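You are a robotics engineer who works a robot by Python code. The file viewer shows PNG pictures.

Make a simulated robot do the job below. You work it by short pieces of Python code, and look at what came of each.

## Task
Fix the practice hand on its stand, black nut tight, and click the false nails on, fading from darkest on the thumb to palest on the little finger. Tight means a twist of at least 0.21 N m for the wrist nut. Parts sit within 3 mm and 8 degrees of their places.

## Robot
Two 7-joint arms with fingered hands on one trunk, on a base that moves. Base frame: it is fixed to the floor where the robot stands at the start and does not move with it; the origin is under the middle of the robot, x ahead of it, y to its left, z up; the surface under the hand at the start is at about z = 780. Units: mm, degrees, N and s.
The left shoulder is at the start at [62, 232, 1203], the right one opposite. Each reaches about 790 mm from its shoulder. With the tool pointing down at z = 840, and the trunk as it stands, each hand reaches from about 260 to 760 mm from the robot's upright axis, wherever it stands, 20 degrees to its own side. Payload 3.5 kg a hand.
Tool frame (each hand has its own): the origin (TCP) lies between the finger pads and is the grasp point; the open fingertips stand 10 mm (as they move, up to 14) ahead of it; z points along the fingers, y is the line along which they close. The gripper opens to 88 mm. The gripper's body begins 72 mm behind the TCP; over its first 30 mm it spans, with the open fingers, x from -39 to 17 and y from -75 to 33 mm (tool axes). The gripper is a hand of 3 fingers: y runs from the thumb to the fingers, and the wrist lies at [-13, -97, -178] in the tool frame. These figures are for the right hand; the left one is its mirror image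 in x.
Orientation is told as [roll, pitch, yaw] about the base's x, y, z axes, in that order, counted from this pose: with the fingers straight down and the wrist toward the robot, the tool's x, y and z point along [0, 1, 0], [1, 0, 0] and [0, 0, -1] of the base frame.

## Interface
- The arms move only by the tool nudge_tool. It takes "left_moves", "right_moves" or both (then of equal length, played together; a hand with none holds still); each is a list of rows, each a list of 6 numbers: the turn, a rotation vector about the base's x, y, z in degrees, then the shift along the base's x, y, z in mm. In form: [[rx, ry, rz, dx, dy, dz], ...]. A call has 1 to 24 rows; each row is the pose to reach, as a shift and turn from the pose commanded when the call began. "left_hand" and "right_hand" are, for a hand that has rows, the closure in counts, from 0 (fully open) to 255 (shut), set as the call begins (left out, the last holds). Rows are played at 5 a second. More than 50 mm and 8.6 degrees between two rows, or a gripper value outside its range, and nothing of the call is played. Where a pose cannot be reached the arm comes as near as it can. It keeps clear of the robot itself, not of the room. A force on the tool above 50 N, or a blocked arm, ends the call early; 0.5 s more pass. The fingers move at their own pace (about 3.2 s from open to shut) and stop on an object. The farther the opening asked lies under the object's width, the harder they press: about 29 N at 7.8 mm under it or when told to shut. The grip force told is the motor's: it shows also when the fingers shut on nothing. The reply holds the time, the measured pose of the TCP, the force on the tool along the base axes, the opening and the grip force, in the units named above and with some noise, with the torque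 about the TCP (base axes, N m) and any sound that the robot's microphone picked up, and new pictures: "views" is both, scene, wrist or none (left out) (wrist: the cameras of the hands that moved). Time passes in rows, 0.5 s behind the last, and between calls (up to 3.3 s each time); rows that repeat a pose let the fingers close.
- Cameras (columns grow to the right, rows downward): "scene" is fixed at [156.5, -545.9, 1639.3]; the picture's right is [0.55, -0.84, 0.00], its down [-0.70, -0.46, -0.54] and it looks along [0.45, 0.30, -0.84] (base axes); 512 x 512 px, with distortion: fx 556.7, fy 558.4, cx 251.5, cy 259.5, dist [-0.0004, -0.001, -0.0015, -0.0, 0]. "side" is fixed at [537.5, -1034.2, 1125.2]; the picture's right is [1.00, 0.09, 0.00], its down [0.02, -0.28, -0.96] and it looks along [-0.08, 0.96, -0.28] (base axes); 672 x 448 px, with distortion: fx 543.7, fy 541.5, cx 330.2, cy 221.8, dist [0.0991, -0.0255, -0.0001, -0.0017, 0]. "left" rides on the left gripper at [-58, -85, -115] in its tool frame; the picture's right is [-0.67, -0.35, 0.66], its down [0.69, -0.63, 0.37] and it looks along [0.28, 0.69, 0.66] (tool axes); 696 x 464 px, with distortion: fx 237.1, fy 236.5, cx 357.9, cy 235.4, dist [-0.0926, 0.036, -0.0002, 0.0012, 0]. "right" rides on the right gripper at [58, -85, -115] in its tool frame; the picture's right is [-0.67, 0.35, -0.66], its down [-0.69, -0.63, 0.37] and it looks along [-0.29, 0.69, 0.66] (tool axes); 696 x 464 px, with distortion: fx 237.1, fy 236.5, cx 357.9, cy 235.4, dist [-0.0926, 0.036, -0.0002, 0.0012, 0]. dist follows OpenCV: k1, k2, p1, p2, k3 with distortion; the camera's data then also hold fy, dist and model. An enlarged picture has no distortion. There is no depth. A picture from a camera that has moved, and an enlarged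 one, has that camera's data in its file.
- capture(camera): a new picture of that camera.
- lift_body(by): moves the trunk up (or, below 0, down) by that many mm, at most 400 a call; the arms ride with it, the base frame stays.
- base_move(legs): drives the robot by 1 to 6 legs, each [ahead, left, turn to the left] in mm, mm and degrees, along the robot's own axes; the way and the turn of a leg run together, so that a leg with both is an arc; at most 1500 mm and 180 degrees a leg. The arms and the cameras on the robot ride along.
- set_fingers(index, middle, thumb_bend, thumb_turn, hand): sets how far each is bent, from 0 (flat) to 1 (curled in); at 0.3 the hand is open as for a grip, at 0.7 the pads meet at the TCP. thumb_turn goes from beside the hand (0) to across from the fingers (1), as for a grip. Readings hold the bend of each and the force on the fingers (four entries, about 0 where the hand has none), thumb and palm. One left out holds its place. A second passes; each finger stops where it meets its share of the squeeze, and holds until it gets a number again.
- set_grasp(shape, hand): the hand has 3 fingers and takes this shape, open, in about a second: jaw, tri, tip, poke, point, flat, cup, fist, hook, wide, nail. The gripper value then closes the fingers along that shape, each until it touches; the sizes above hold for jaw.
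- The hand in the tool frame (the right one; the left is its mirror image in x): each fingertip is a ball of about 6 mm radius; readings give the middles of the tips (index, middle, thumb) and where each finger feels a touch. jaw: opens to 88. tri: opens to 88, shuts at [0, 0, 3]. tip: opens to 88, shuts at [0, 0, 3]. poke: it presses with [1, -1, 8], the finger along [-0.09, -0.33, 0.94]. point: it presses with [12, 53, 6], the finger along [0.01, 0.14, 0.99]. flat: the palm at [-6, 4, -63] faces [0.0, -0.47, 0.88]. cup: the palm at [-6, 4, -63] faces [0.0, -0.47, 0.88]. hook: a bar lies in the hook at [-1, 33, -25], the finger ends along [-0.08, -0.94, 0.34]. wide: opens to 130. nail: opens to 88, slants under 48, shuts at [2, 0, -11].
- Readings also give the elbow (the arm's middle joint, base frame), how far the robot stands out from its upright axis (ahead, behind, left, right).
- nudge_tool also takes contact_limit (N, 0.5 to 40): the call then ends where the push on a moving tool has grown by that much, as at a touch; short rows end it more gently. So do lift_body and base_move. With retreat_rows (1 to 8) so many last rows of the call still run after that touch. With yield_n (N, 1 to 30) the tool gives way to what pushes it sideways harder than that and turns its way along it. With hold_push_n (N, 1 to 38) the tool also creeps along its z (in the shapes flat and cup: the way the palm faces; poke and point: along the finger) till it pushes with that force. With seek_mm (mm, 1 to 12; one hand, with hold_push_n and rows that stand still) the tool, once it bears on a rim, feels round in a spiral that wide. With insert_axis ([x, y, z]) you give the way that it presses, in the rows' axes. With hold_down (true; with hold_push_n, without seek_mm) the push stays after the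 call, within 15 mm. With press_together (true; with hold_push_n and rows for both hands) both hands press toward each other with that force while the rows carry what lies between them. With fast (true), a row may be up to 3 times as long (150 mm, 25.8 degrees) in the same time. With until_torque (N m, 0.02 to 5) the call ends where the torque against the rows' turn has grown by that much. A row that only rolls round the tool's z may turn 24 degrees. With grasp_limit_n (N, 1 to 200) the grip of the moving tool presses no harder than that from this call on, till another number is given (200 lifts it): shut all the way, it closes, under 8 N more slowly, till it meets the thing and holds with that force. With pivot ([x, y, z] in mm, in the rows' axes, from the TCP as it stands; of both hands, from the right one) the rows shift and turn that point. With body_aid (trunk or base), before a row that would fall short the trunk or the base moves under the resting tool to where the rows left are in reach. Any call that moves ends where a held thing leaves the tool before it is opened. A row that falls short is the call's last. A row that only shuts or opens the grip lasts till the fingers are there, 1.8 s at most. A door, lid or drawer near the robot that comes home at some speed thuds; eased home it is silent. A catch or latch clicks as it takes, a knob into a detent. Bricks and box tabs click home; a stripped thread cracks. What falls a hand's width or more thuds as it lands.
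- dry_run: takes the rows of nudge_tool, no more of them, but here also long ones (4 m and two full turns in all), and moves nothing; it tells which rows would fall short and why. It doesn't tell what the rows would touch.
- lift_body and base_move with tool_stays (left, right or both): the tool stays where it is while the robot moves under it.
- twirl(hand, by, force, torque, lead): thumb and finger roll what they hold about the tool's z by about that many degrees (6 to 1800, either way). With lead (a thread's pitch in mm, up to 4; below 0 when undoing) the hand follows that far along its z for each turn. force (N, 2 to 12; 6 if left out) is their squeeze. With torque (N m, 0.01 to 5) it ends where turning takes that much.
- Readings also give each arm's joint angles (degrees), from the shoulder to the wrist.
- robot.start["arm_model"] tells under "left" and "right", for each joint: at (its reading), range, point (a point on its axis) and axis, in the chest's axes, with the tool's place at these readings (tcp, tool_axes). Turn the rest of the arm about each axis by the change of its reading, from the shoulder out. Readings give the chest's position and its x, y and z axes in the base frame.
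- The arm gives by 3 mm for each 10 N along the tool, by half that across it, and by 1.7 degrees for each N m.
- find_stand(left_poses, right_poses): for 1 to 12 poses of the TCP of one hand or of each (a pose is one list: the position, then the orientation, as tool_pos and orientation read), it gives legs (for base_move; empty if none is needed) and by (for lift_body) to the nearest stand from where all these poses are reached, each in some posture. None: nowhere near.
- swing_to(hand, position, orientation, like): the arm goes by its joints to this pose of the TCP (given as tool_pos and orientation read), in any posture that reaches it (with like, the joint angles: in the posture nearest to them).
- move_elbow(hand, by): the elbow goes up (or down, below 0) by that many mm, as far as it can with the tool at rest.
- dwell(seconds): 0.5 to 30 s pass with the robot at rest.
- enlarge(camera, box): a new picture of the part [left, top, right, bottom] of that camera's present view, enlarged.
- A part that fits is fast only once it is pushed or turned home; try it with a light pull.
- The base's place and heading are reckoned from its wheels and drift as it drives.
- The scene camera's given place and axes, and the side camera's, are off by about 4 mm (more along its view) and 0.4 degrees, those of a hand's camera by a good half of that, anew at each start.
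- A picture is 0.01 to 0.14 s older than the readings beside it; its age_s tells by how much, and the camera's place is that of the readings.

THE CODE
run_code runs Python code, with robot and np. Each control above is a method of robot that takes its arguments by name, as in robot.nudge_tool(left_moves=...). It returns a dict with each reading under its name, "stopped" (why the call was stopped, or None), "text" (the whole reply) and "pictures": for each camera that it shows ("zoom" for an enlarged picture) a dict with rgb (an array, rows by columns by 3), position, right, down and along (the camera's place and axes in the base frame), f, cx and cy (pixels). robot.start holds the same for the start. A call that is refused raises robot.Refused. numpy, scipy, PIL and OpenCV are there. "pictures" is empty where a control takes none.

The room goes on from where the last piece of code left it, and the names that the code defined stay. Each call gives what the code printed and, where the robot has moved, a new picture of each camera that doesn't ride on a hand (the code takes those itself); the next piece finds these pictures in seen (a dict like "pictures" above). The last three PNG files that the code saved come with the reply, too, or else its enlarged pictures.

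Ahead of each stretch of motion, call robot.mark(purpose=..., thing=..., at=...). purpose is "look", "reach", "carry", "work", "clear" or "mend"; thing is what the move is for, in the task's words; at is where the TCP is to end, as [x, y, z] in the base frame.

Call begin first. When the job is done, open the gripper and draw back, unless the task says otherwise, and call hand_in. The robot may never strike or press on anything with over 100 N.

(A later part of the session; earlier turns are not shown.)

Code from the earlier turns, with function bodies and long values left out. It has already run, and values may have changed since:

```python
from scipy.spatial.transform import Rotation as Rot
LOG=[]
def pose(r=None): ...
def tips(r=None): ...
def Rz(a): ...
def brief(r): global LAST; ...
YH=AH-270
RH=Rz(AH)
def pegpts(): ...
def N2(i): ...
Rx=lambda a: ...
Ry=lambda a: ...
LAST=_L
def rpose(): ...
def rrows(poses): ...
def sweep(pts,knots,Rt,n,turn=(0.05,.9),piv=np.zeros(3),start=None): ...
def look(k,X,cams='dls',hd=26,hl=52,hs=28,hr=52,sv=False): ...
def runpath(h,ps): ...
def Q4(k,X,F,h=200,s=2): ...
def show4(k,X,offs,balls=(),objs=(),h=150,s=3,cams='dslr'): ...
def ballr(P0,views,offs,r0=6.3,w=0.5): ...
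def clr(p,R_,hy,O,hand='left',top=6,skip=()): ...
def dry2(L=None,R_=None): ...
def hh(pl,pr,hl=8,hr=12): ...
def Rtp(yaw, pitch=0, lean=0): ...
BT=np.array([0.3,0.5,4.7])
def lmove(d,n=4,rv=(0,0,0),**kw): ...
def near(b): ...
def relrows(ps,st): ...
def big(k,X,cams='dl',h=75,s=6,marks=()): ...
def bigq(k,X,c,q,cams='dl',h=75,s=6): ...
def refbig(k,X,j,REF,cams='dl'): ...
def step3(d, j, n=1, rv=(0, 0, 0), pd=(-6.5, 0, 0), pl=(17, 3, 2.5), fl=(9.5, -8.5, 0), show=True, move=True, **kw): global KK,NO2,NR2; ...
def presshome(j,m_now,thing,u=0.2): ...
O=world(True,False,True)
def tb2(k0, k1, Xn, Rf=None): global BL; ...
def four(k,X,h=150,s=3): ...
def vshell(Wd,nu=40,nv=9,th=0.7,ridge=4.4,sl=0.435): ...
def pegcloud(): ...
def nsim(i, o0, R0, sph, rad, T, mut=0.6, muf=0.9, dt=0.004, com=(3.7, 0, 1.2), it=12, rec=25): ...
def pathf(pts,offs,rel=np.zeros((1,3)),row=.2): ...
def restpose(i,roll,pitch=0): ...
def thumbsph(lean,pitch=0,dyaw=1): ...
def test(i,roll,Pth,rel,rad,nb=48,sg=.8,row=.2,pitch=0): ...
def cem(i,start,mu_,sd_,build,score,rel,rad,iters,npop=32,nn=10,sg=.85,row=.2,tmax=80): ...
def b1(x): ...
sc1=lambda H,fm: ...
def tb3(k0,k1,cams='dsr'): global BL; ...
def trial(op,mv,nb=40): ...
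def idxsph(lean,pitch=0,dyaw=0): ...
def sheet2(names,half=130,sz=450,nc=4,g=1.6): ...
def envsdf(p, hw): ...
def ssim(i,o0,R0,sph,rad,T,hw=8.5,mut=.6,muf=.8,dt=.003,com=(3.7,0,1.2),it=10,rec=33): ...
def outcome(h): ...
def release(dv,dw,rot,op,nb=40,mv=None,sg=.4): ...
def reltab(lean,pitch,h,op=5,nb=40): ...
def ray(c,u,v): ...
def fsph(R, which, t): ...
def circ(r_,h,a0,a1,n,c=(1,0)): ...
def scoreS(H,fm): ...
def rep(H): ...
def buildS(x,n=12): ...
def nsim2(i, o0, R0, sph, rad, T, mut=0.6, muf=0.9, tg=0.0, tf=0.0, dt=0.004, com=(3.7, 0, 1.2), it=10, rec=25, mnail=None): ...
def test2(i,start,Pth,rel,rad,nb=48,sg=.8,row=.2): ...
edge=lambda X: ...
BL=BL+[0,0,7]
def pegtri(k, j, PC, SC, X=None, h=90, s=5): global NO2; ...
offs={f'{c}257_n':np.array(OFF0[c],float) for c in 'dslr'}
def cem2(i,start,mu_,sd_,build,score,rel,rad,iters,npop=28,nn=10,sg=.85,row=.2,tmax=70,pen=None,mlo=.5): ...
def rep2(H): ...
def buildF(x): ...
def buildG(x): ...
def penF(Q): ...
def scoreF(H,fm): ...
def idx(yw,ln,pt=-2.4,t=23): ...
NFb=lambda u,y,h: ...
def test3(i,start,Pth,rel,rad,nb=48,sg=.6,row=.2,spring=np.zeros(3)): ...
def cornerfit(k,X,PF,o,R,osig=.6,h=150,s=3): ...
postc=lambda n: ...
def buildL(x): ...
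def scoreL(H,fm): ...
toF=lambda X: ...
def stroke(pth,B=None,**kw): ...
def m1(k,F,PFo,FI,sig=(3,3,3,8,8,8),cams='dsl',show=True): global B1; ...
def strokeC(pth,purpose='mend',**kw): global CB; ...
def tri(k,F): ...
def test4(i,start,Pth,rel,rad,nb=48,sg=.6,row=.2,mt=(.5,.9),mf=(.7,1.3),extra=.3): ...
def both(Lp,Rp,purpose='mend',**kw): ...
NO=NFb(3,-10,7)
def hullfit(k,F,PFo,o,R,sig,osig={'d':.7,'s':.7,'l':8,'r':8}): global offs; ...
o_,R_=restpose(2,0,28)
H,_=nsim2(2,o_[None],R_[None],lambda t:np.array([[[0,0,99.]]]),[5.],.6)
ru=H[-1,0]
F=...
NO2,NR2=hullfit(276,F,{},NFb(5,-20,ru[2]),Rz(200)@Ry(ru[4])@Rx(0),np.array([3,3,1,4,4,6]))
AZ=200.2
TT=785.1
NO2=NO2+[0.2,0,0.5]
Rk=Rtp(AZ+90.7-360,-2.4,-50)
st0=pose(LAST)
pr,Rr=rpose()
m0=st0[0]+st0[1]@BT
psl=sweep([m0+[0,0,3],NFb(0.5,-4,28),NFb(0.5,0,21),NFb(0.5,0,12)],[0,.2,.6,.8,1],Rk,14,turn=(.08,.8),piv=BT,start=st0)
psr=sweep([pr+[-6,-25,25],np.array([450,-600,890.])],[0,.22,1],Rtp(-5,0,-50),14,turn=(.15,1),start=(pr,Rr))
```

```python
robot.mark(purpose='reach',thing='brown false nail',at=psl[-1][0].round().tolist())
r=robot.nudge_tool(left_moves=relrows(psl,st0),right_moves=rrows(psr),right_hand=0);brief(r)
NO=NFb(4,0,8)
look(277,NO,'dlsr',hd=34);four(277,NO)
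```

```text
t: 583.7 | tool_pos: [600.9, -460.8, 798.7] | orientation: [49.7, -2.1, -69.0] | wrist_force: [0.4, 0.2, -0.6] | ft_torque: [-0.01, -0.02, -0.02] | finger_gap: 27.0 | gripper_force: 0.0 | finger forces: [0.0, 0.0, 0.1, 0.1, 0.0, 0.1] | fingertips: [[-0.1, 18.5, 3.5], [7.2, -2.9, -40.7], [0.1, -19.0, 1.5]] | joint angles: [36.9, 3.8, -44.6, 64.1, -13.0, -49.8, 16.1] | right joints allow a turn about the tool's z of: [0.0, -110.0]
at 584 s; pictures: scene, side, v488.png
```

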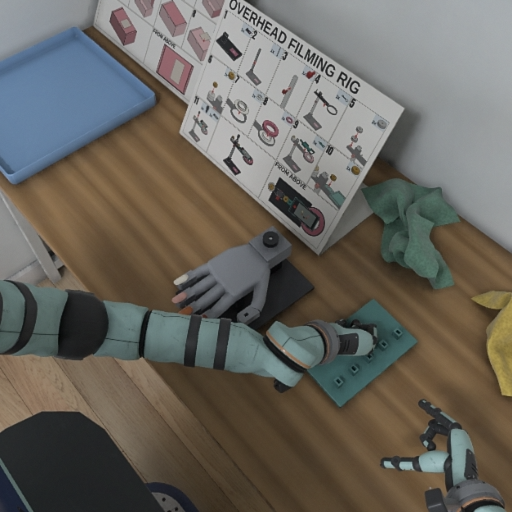

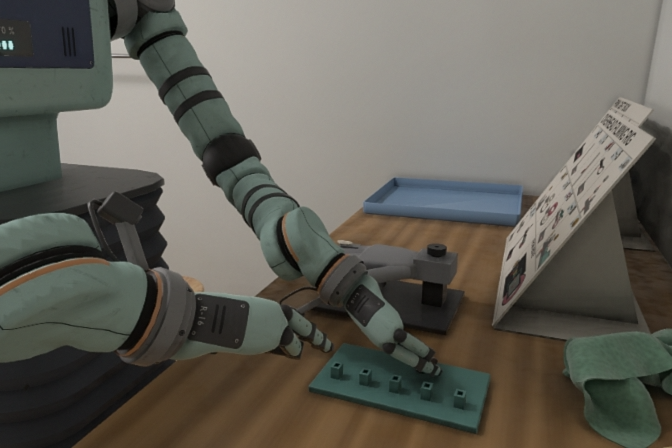

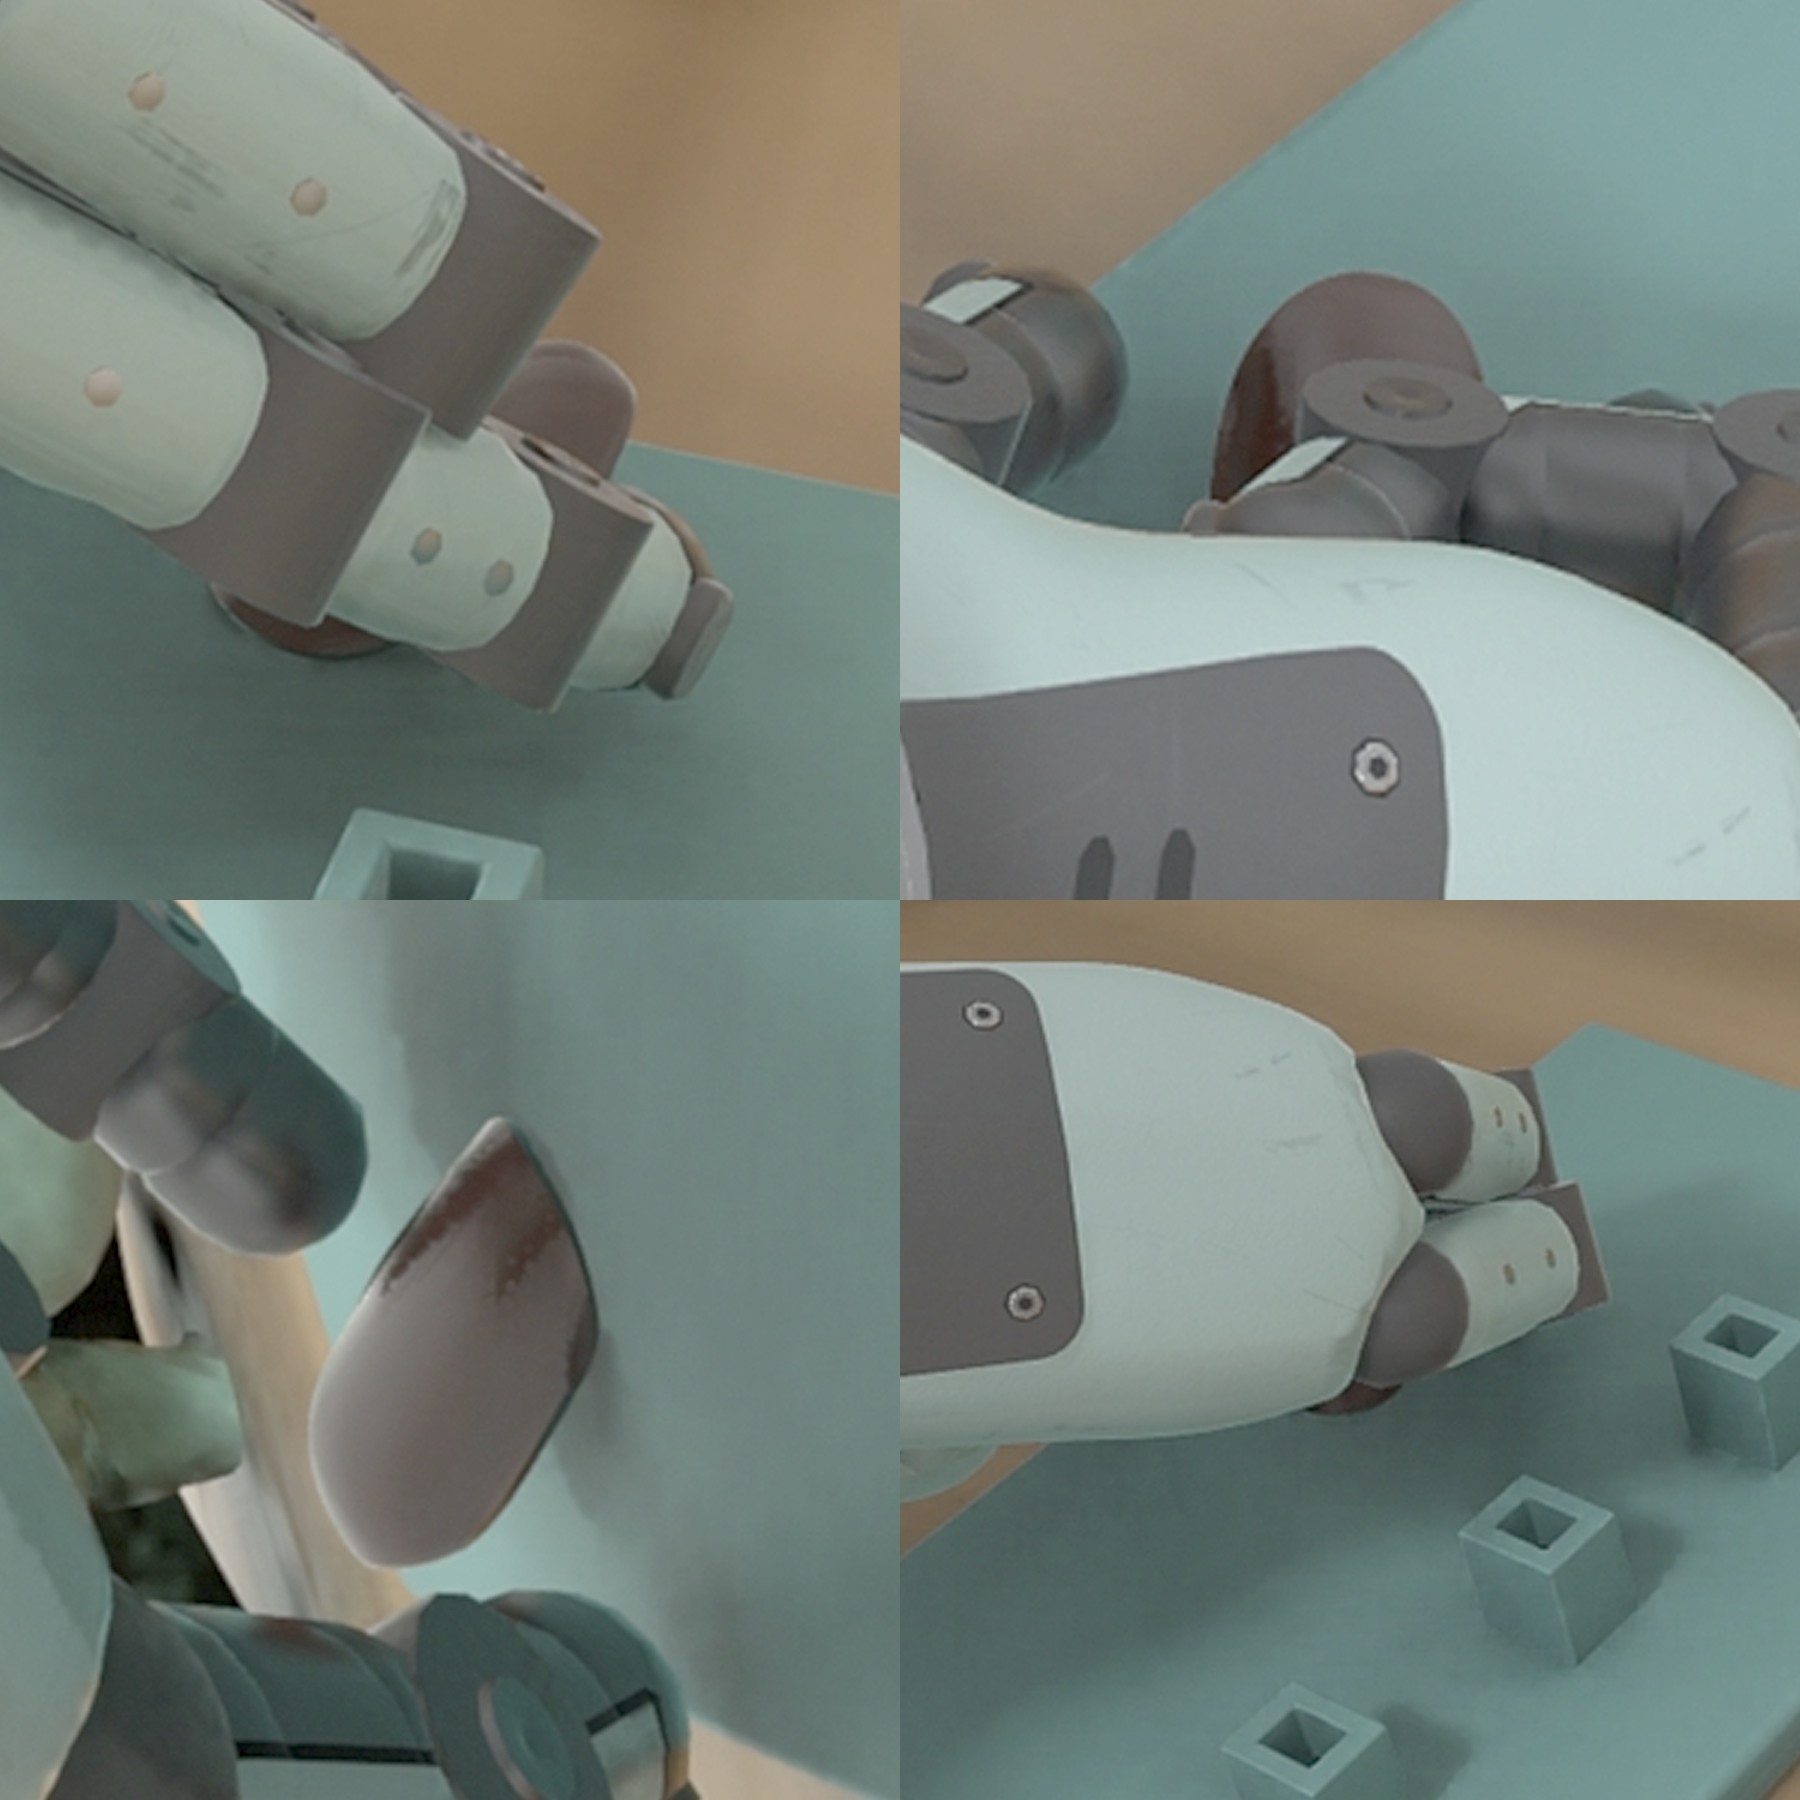

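```python
def m2(k,F,FI,FT,sig=(1,1,1,2,2,2),PFo={},cams='dsl',show=True):
    global NO2,NR2,BL
    NO2,NR2=hullfit(k,F,PFo,NO2,NR2,np.array(sig,float));tp=tips();p,R=pose()
    bi=ballr(tp[0],Q4(k,NO,FI,150,3),offs,5.72,2.5);bt=ballr(tp[2],Q4(k,NO,FT,150,3),offs,6.42,2.5);BL=np.array([bi[0],bt[0]])
    print('nail',toF(NO2),Rot.from_matrix(Rz(-AZ)@NR2).as_euler('xyz',degrees=True),bi[1:],bt[1:]);print('balls rel (level frame)',(BL-NO2)@Rz(AZ)+[0,0,6.42]);print('in nail',(BL-NO2)@NR2,'\nread',(tp[[0,2]]-NO2)@NR2,'\nin tool',(BL-p)@R)
    if show: show4(k,NO,offs,BL,[NO2+N2(2)@NR2.T,NO2+pegpts()@NR2.T],150,3,cams=cams)
F={'d':[(560,339),(610,358),(635,400),(625,450),(220,598),(255,636),(320,656),(370,651)],
's':[(1360,271),(1300,290),(1250,348),(1222,420),(1211,490),(1425,289),(1472,345)],
'l':[(497,1116),(545,1175),(583,1255),(597,1330),(570,1400),(515,1492),(465,1548),(390,1567),(345,1540),(309,1450),(325,1365),(390,1250),(450,1170)]}
FI={'l':[(358,1100),(368,1155),(345,1220),(285,1255),(225,1247),(200,1233)],'d':[(650,495),(685,520),(706,560)],'s':[(1655,389),(1620,397),(1690,399)]}
FT={'l':[(500,1595),(550,1590),(610,1606),(665,1655),(689,1715),(680,1775)],'s':[(1040,270),(1090,293),(1122,335),(1130,380),(1112,432),(1075,468)]}
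m2(277,F,FI,FT)
```

```text
cost 14.8 {'d277_n': array([1.9, 0.8]), 's277_n': array([2.6, 0.8]), 'l277_n': array([-20.1,  10.3])}
nail [ 0.21 -0.13  5.74] [ 1.19 28.27  0.32] (np.float64(5.77), np.float64(0.39)) (np.float64(6.42), np.float64(0.14))
balls rel (level frame) [[  2.05  17.95   9.04]
 [  3.23 -20.49   8.89]]
in nail [[  0.66  18.     2.95]
 [  1.57 -20.42   4.08]] 
read [[ -2.64  18.59   4.08]
 [ -1.29 -18.91   5.67]] 
in tool [[ -3.16  17.84   5.83]
 [ -2.72 -20.59   4.42]]
at 584 s; pictures: v489.png
```

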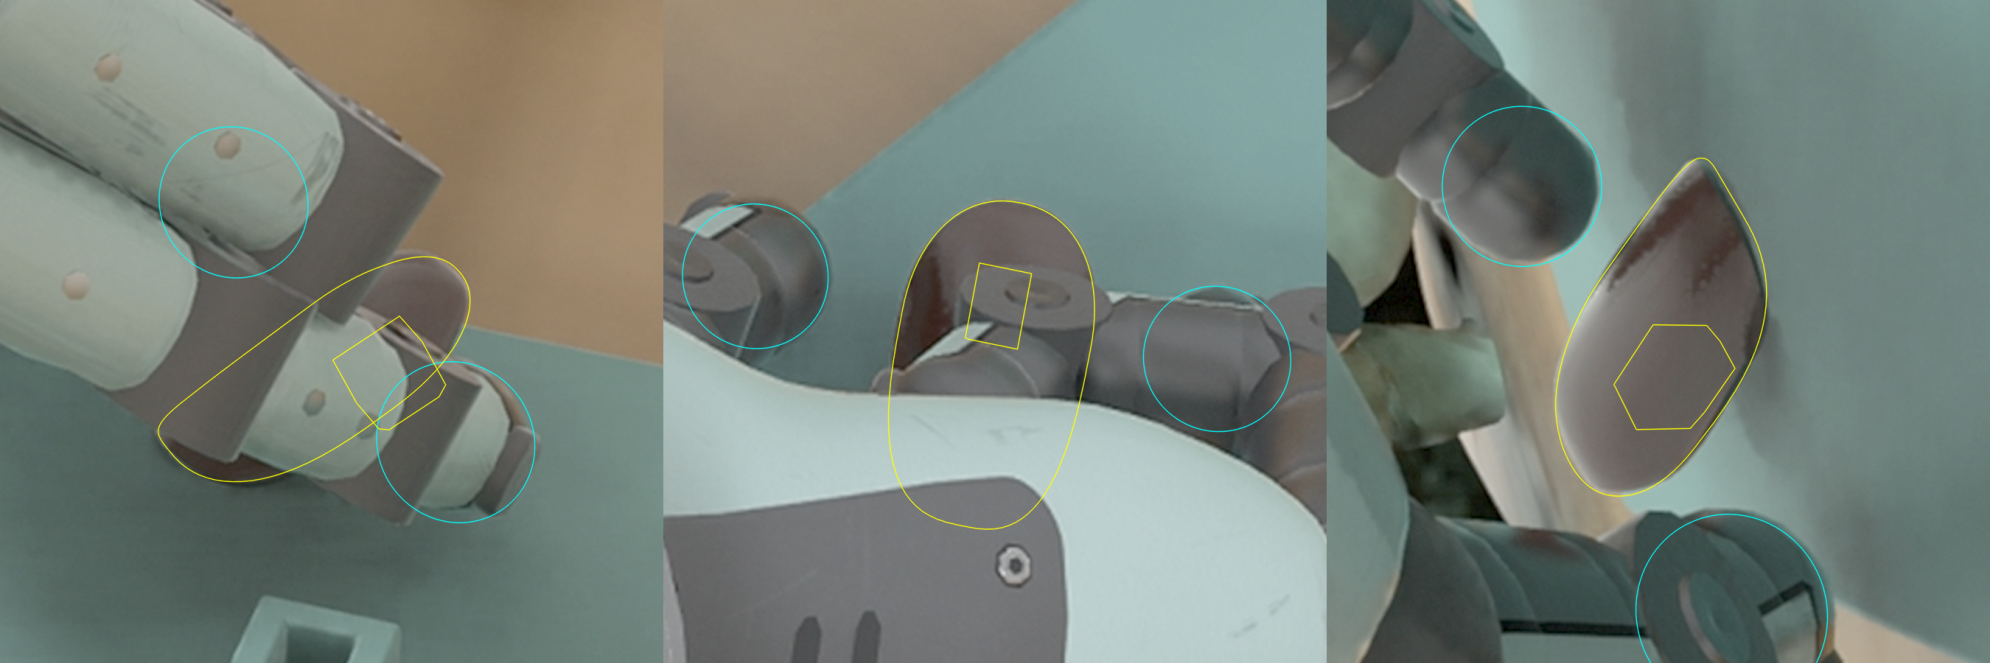

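```python
prev=None
for r in LOG[-150:]:
    f=r.get('left_fingertips')
    if f and (prev is None or abs(f[2][1]-prev[2][1])>.3): print(r['t'],r['left_finger_gap'],f[0],f[2],r['left_bend'][0],r['left_bend'][2],r['left_finger forces'][0],r['left_finger forces'][4],r['left_orientation'])
    prev=f or prev
```

```text
346.0 21.0 [-0.4, 17.3, 2.1] [-0.1, -16.7, 1.7] 0.6 0.6 0.1 0.0 [0.0, -2.0, 130.2]
348.9 20.0 [0.3, 12.4, 2.2] [-0.5, -12.8, 1.9] 0.64 0.61 0.1 0.0 [0.1, -0.9, 125.1]
350.2 10.6 [-0.3, 10.4, 3.1] [0.4, -10.0, 2.0] 0.65 0.66 1.9 1.9 [0.1, -0.9, 125.1]
351.3 9.7 [-0.3, 10.4, 3.1] [-0.4, -10.8, 2.8] 0.65 0.66 1.8 1.8 [0.1, -0.9, 125.0]
363.6 14.3 [-0.2, 14.3, 3.4] [1.4, -14.4, 3.7] 0.61 0.64 0.0 0.0 [0.2, -0.1, -107.9]
367.8 0.2 [-1.2, 3.6, 3.6] [0.1, -4.1, 3.2] 0.68 0.7 0.1 0.2 [0.1, -0.1, -107.9]
372.0 9.9 [0.3, 11.8, 3.2] [0.4, -11.9, 2.8] 0.64 0.67 0.0 0.0 [19.7, 1.8, -110.1]
374.2 0.2 [-1.0, 7.2, 4.1] [-0.2, -7.8, 2.8] 0.67 0.69 2.6 2.2 [19.7, 1.8, -110.1]
380.3 9.5 [-0.1, 11.2, 2.6] [0.3, -12.3, 3.6] 0.65 0.67 0.1 0.1 [0.0, -29.8, -69.5]
390.1 0.2 [-0.9, 7.8, 2.9] [0.3, -5.9, 1.9] 0.68 0.7 1.7 2.0 [-1.8, -24.6, -65.7]
392.6 0.1 [-1.1, 7.3, 3.9] [0.9, -7.3, 2.9] 0.68 0.7 2.2 2.2 [-1.8, -24.6, -65.7]
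406.6 3.2 [-0.8, 6.6, 3.0] [-0.2, -9.0, 3.2] 0.69 0.69 1.4 0.1 [9.8, 62.3, 170.1]
408.4 6.6 [-0.3, 10.0, 4.4] [0.2, -11.5, 3.0] 0.65 0.67 0.0 0.1 [9.9, 62.3, 170.1]
412.1 18.3 [0.1, 15.8, 4.0] [1.5, -16.7, 2.6] 0.6 0.63 0.0 0.1 [28.0, -0.4, 160.2]
415.6 19.3 [0.1, 15.8, 4.0] [0.7, -18.1, 3.2] 0.6 0.61 0.0 3.8 [28.0, -0.3, 160.2]
417.1 19.3 [0.1, 15.8, 4.0] [0.1, -16.8, 2.6] 0.6 0.61 0.1 0.0 [28.0, -0.4, 160.2]
423.8 11.5 [-0.9, 8.2, 2.7] [-0.3, -12.9, 2.3] 0.67 0.64 1.4 1.2 [35.0, -0.7, 135.6]
424.9 19.3 [0.3, 12.8, 3.1] [0.5, -15.6, 2.5] 0.64 0.61 0.1 0.0 [35.0, -0.7, 135.6]
426.0 8.9 [-0.3, 8.4, 3.2] [-0.2, -9.7, 2.3] 0.67 0.67 1.1 1.0 [35.0, -0.7, 135.6]
430.3 17.9 [-0.1, 14.7, 3.2] [1.2, -15.7, 1.4] 0.61 0.62 0.0 0.0 [34.8, -0.5, -169.3]
434.7 21.2 [-0.3, 16.9, 4.7] [-0.3, -16.8, 2.1] 0.59 0.6 0.0 0.1 [46.0, -0.8, 171.6]
435.8 17.1 [0.2, 14.3, 3.1] [0.2, -15.1, 2.6] 0.63 0.62 0.0 0.0 [46.0, -0.8, 171.6]
437.1 11.6 [0.3, 12.4, 3.5] [-0.1, -11.7, 3.0] 0.64 0.65 0.6 0.6 [46.0, -1.5, 171.0]
445.9 17.4 [0.1, 15.0, 3.8] [-0.5, -14.7, 1.8] 0.61 0.61 0.1 2.2 [19.1, -1.4, -108.5]
447.5 16.5 [0.1, 15.0, 3.8] [0.2, -16.1, 2.9] 0.61 0.62 0.0 0.0 [0.0, -0.3, -108.1]
451.1 0.2 [-1.7, 0.4, 3.4] [0.2, -7.8, 3.0] 0.7 0.69 8.3 0.0 [0.2, -0.3, -108.1]
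457.8 22.6 [-0.2, 17.8, 4.3] [-0.4, -17.2, 1.9] 0.58 0.59 0.1 0.0 [0.1, -1.4, -17.9]
458.9 18.1 [-0.4, 14.3, 3.0] [-1.5, -12.5, 2.4] 0.63 0.63 0.0 0.1 [0.1, -1.4, -17.9]
459.6 13.9 [-1.0, 11.5, 2.1] [-0.5, -9.0, 0.7] 0.66 0.65 2.1 1.6 [0.1, -1.5, -17.9]
460.3 15.5 [0.3, 12.1, 3.1] [-0.3, -9.8, 0.9] 0.65 0.63 0.6 0.4 [0.1, -1.4, -17.9]
461.4 19.2 [-1.1, 12.0, 2.4] [0.5, -11.0, 1.1] 0.65 0.63 0.0 0.1 [0.1, -1.4, -17.9]
462.0 16.7 [-1.2, 14.3, 2.6] [0.2, -14.1, 2.5] 0.63 0.64 0.0 0.0 [0.1, -1.4, -17.9]
462.6 17.2 [-1.2, 14.3, 2.6] [-0.2, -15.6, 2.9] 0.63 0.63 0.0 0.0 [0.1, -1.4, -17.9]
464.2 12.3 [-0.6, 13.0, 3.1] [0.2, -9.7, 2.1] 0.63 0.65 0.5 1.1 [0.1, -1.4, -17.9]
465.4 12.0 [-0.6, 13.0, 3.1] [-0.1, -9.3, 1.9] 0.63 0.66 0.8 0.8 [0.1, -1.4, -17.9]
466.9 11.0 [-1.0, 11.1, 3.7] [-0.2, -10.7, 2.6] 0.65 0.65 0.0 0.0 [-0.1, -4.2, -40.1]
470.6 21.6 [0.0, 15.7, 3.3] [-0.7, -17.4, 2.2] 0.6 0.6 0.0 0.1 [35.0, 0.0, -121.1]
475.3 17.2 [0.2, 13.8, 3.1] [-0.4, -15.1, 2.2] 0.62 0.61 0.0 0.1 [46.0, -2.4, -139.1]
476.6 7.0 [-0.6, 9.4, 2.9] [-0.8, -11.4, 3.1] 0.66 0.66 0.6 0.8 [45.9, -2.5, -139.1]
478.6 17.4 [-0.2, 15.5, 3.3] [-0.3, -16.3, 3.2] 0.61 0.62 0.0 0.1 [45.9, -2.5, -139.1]
483.2 15.1 [0.5, 13.0, 3.4] [-0.4, -12.6, 2.2] 0.63 0.64 0.1 0.0 [50.0, -2.5, -158.7]
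483.8 16.1 [0.5, 13.0, 3.4] [0.2, -14.0, 3.0] 0.63 0.63 0.0 0.0 [50.0, -2.5, -158.7]
485.3 11.6 [0.7, 12.4, 2.3] [-0.7, -11.1, 3.0] 0.64 0.66 0.3 0.2 [50.0, -2.5, -158.7]
486.0 9.2 [1.0, 11.9, 3.9] [0.6, -10.0, 1.8] 0.64 0.66 0.8 0.7 [50.0, -2.5, -158.7]
488.1 18.9 [-0.1, 15.2, 3.4] [0.7, -16.1, 2.4] 0.61 0.61 0.0 0.0 [50.0, -2.5, -158.7]
493.1 14.4 [-1.0, 14.2, 4.4] [0.5, -13.0, 1.4] 0.62 0.63 0.0 0.1 [50.2, -2.4, -139.5]
494.0 10.3 [-1.2, 10.3, 3.7] [-0.4, -12.5, 2.8] 0.65 0.65 0.8 0.7 [50.2, -2.4, -139.5]
495.2 9.7 [-1.2, 10.2, 3.9] [0.0, -11.8, 1.6] 0.65 0.64 0.9 0.9 [50.2, -2.4, -139.5]
501.5 12.0 [-1.0, 10.1, 3.1] [-0.5, -10.6, 1.8] 0.67 0.64 0.1 0.1 [20.7, -4.5, -110.2]
502.4 7.2 [-1.3, 9.2, 3.0] [-0.5, -9.9, 1.9] 0.67 0.67 0.1 0.0 [20.8, -4.5, -110.2]
505.9 25.8 [-0.4, 18.8, 2.4] [-0.2, -20.2, 3.1] 0.58 0.59 0.1 0.1 [50.2, -2.6, -145.9]
511.2 19.8 [-0.3, 16.3, 3.4] [-0.5, -16.3, 1.8] 0.61 0.62 0.1 0.0 [50.1, -2.4, -152.7]
512.1 13.8 [-1.0, 12.6, 3.0] [-0.6, -12.4, 1.9] 0.63 0.64 0.0 0.0 [50.1, -2.4, -152.7]
513.0 9.2 [0.5, 11.5, 3.2] [-0.2, -11.7, 2.9] 0.64 0.66 0.3 0.4 [50.1, -2.4, -152.7]
522.2 16.8 [0.5, 16.3, 4.1] [-1.0, -16.8, 3.5] 0.6 0.63 0.0 0.0 [49.9, -2.1, -33.0]
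529.4 15.6 [-0.4, 14.7, 4.3] [0.0, -16.0, 3.0] 0.61 0.63 0.1 0.0 [49.8, -2.7, 144.8]
530.2 11.9 [0.0, 13.6, 4.0] [-1.8, -13.7, 3.4] 0.62 0.64 0.1 0.1 [50.0, -0.8, 144.7]
530.9 10.1 [-0.2, 11.2, 3.6] [-0.1, -12.1, 1.8] 0.64 0.64 0.0 0.1 [50.0, -0.9, 144.7]
533.5 8.3 [-1.1, 8.4, 2.7] [0.2, -11.4, 3.1] 0.66 0.66 1.6 1.4 [49.7, -2.9, 144.7]
543.8 14.4 [0.2, 13.8, 3.8] [-0.6, -14.3, 2.7] 0.62 0.64 0.2 0.0 [22.0, 2.6, -105.3]
549.2 0.1 [-2.0, 1.2, 3.6] [1.1, -6.6, 3.2] 0.7 0.7 0.0 0.0 [0.1, -0.4, -108.1]
555.3 26.6 [-0.9, 20.4, 5.0] [0.1, -19.0, 1.5] 0.57 0.58 0.0 0.0 [44.2, -2.6, -93.0]
at 584 s; pictures: none, as the robot has not moved
```

```python
d=Rz(AZ)@[-2.0,.7,-.7]
robot.mark(purpose='reach',thing='brown false nail',at=(pose(LAST)[0]+d).round().tolist())
r=lmove(d,3,(0,0,-1.0),left_hand=203,grasp_limit_n=1.6)
```

```text
t: 584.8 | tool_pos: [603.6, -460.3, 797.8] | orientation: [49.8, -2.0, -69.9] | wrist_force: [-0.3, -0.1, -0.2] | ft_torque: [0.02, 0.01, 0.0] | finger_gap: 22.8 | gripper_force: 0.5 | finger forces: [0.1, 0.0, 0.1, 0.0, 0.0, 0.0] | fingertips: [[0.1, 18.5, 2.7], [6.9, -3.7, -40.8], [-0.1, -16.6, 1.6]] | joint angles: [37.4, 4.1, -45.0, 63.5, -12.4, -48.7, 15.3]
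at 585 s; pictures: scene, side
```

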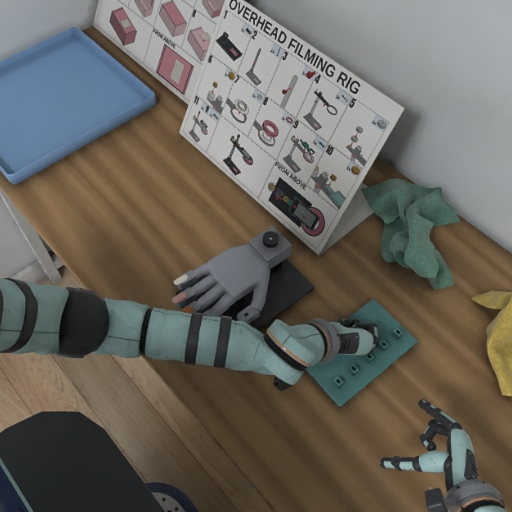

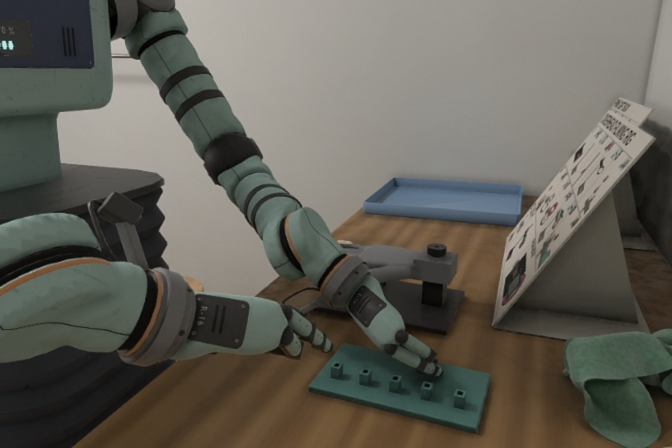

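```python
look(278,NO,'dlsr',hd=34);four(278,NO)
```

```text
at 585 s; pictures: v490.png
```

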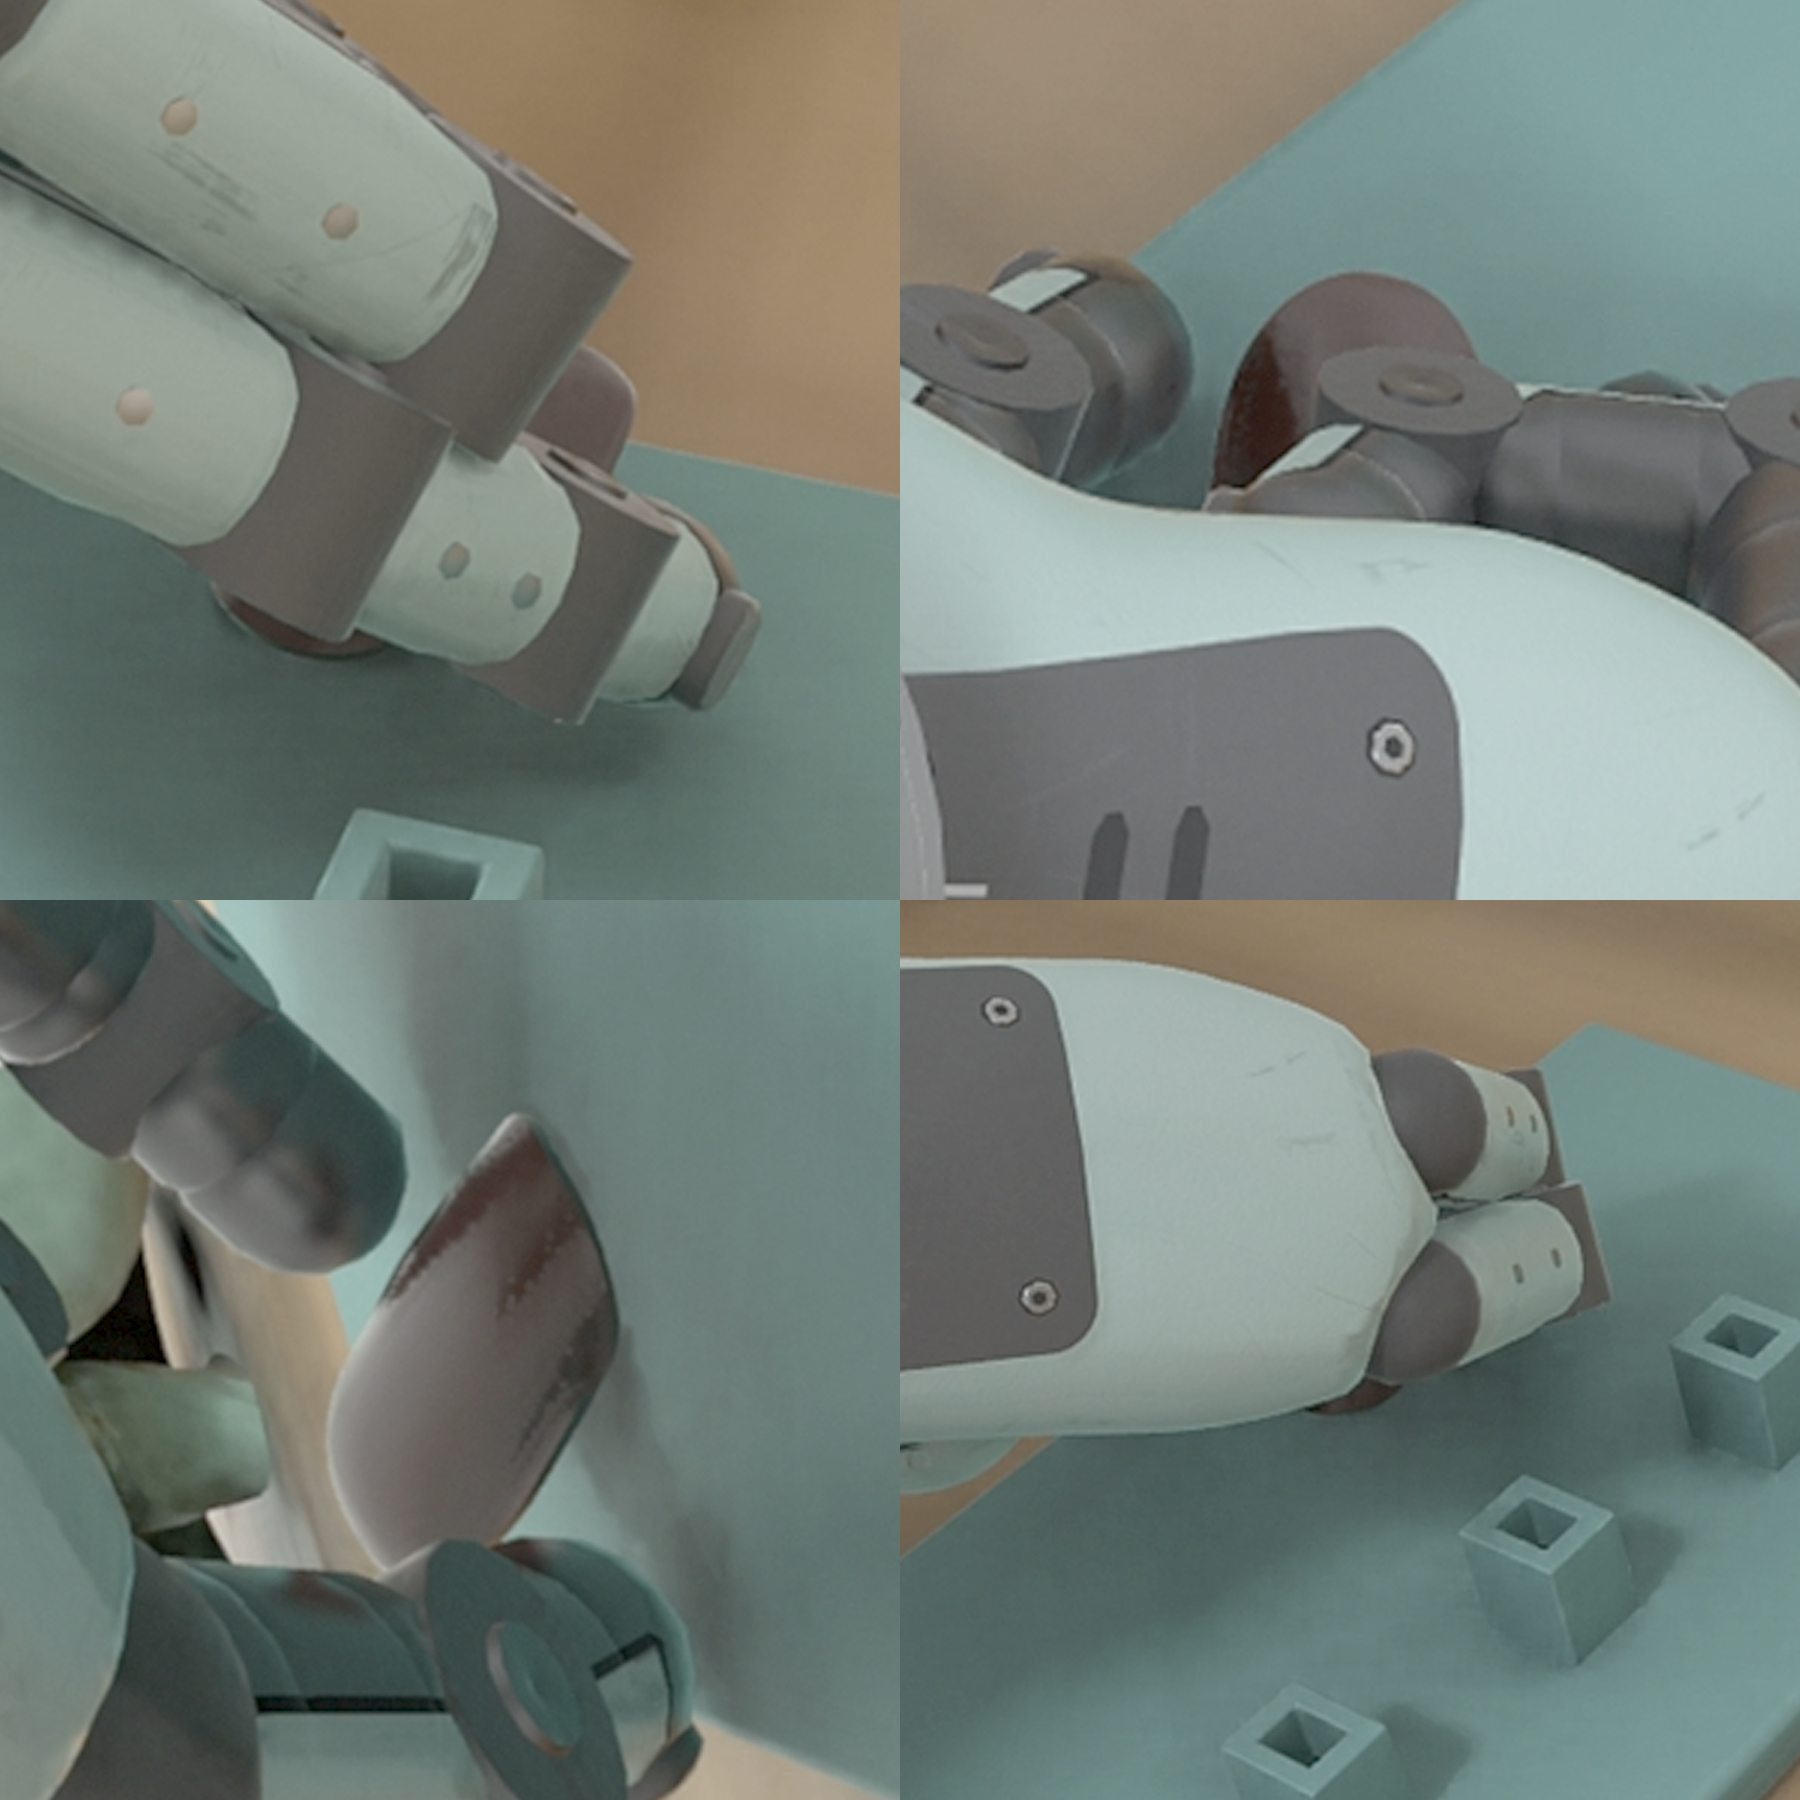

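```python
F={'d':[(610,358),(635,400),(625,450),(220,598),(255,636),(320,656),(370,651)],
's':[(1360,271),(1300,290),(1250,348),(1222,420),(1212,480),(1425,289),(1472,345)],
'l':[(520,1112),(566,1172),(604,1250),(619,1322),(592,1395),(535,1488),(365,1542),(328,1445),(345,1362),(410,1250),(472,1167)]}
FI={'l':[(398,1120),(408,1175),(385,1238),(325,1273),(265,1266),(240,1252)],'d':[(675,507),(710,533),(733,573)],'s':[(1648,370),(1612,380),(1688,382)]}
FT={'l':[(505,1542),(555,1539),(615,1558),(668,1607),(693,1668),(694,1715)],'s':[(1105,255),(1155,280),(1186,325),(1194,370),(1176,420),(1137,456)]}
m2(278,F,FI,FT,sig=(.5,.5,.5,1,1,1))
```

```text
cost 8.7 {'d278_n': array([2. , 0.8]), 's278_n': array([2.6, 0.8]), 'l278_n': array([-15.1,  10.7])}
nail [ 0.15 -0.12  5.62] [ 1.09 28.34 -0.03] (np.float64(5.76), np.float64(0.45)) (np.float64(6.47), np.float64(0.41))
balls rel (level frame) [[  0.26  17.8    7.89]
 [  0.91 -16.67   7.77]]
in nail [[ -0.47  17.82   1.07]
 [  0.17 -16.63   1.94]] 
read [[ -2.74  19.27   2.96]
 [ -1.65 -15.83   3.57]] 
in tool [[ -2.27  17.     6.13]
 [ -1.98 -17.45   4.95]]
at 585 s; pictures: v491.png
```

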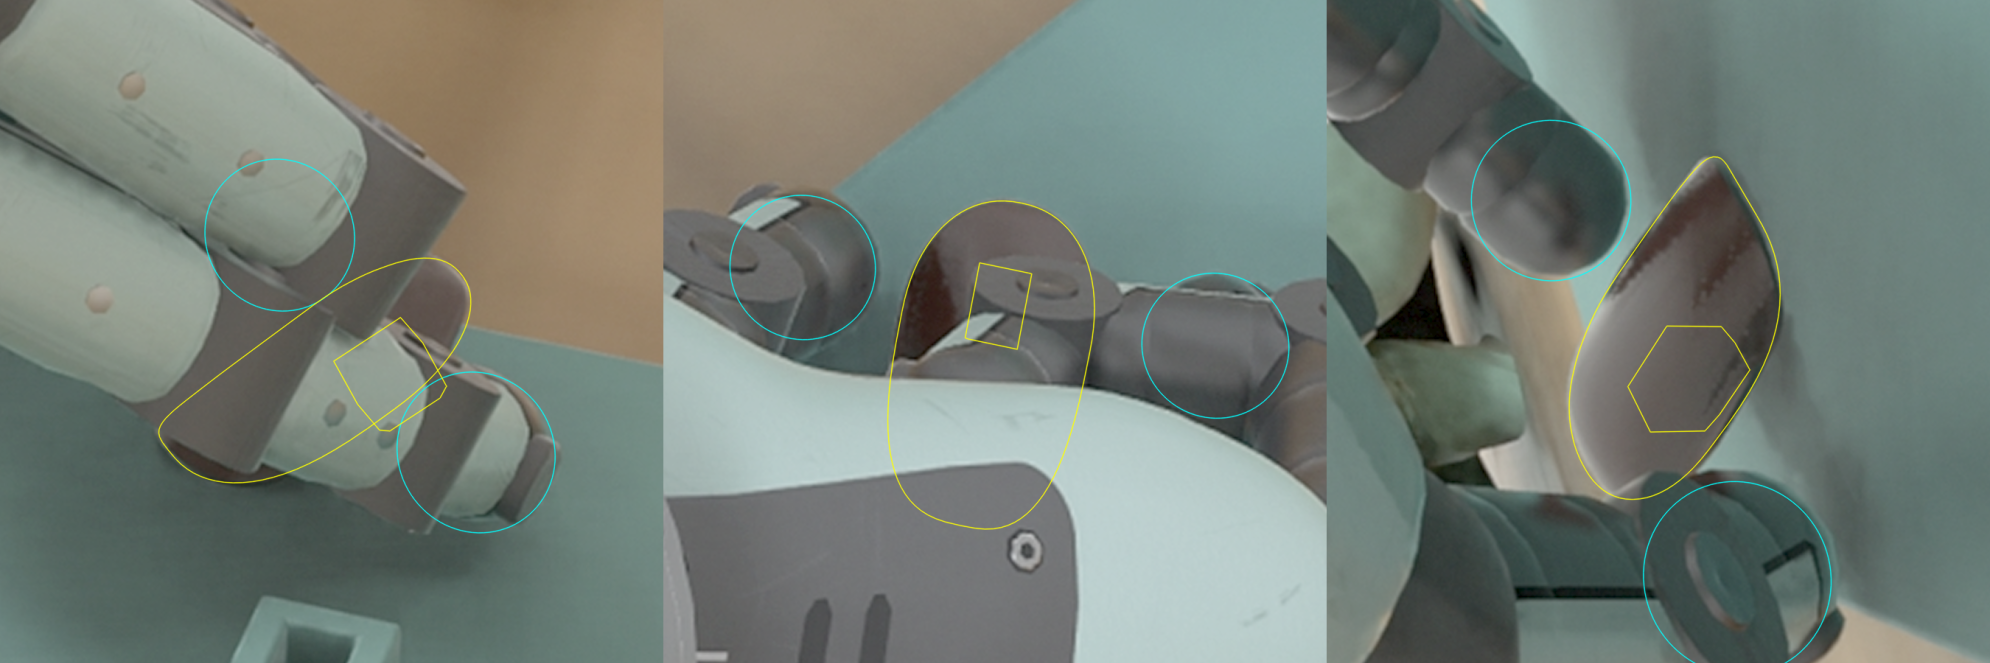

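```python
d=Rz(AZ)@[0,-.8,.15]
r=lmove(d,2,(0,0,-.5),left_hand=213,grasp_limit_n=1.6)
```

```text
t: 586.5 | tool_pos: [603.1, -461.3, 799.1] | orientation: [49.8, -2.3, -71.0] | wrist_force: [0.6, -0.9, -0.7] | ft_torque: [-0.01, 0.01, -0.02] | finger_gap: 17.5 | gripper_force: 0.0 | finger forces: [0.0, 0.1, 0.0, 0.0, 0.1, 0.1] | fingertips: [[-0.1, 16.0, 3.1], [6.6, -3.1, -39.8], [-0.3, -13.2, 1.7]] | joint angles: [37.2, 5.0, -45.4, 64.4, -11.9, -47.7, 14.6]
at 587 s; pictures: scene, side
```

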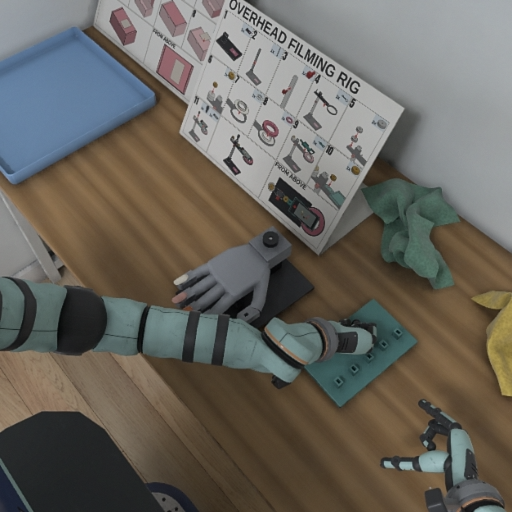

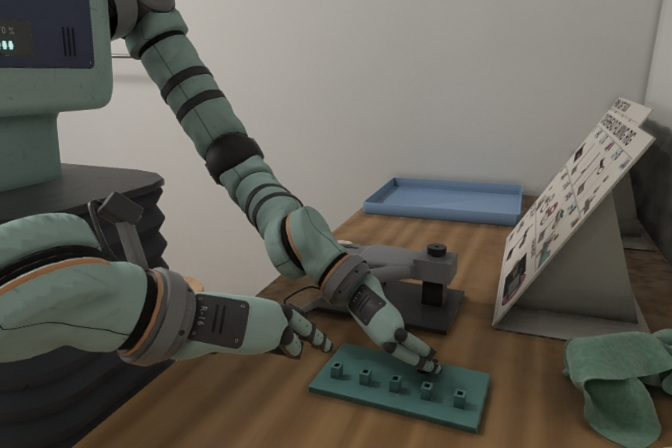

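```python
look(279,NO,'dlsr',hd=34);four(279,NO)
```

```text
at 587 s; pictures: v492.png
```

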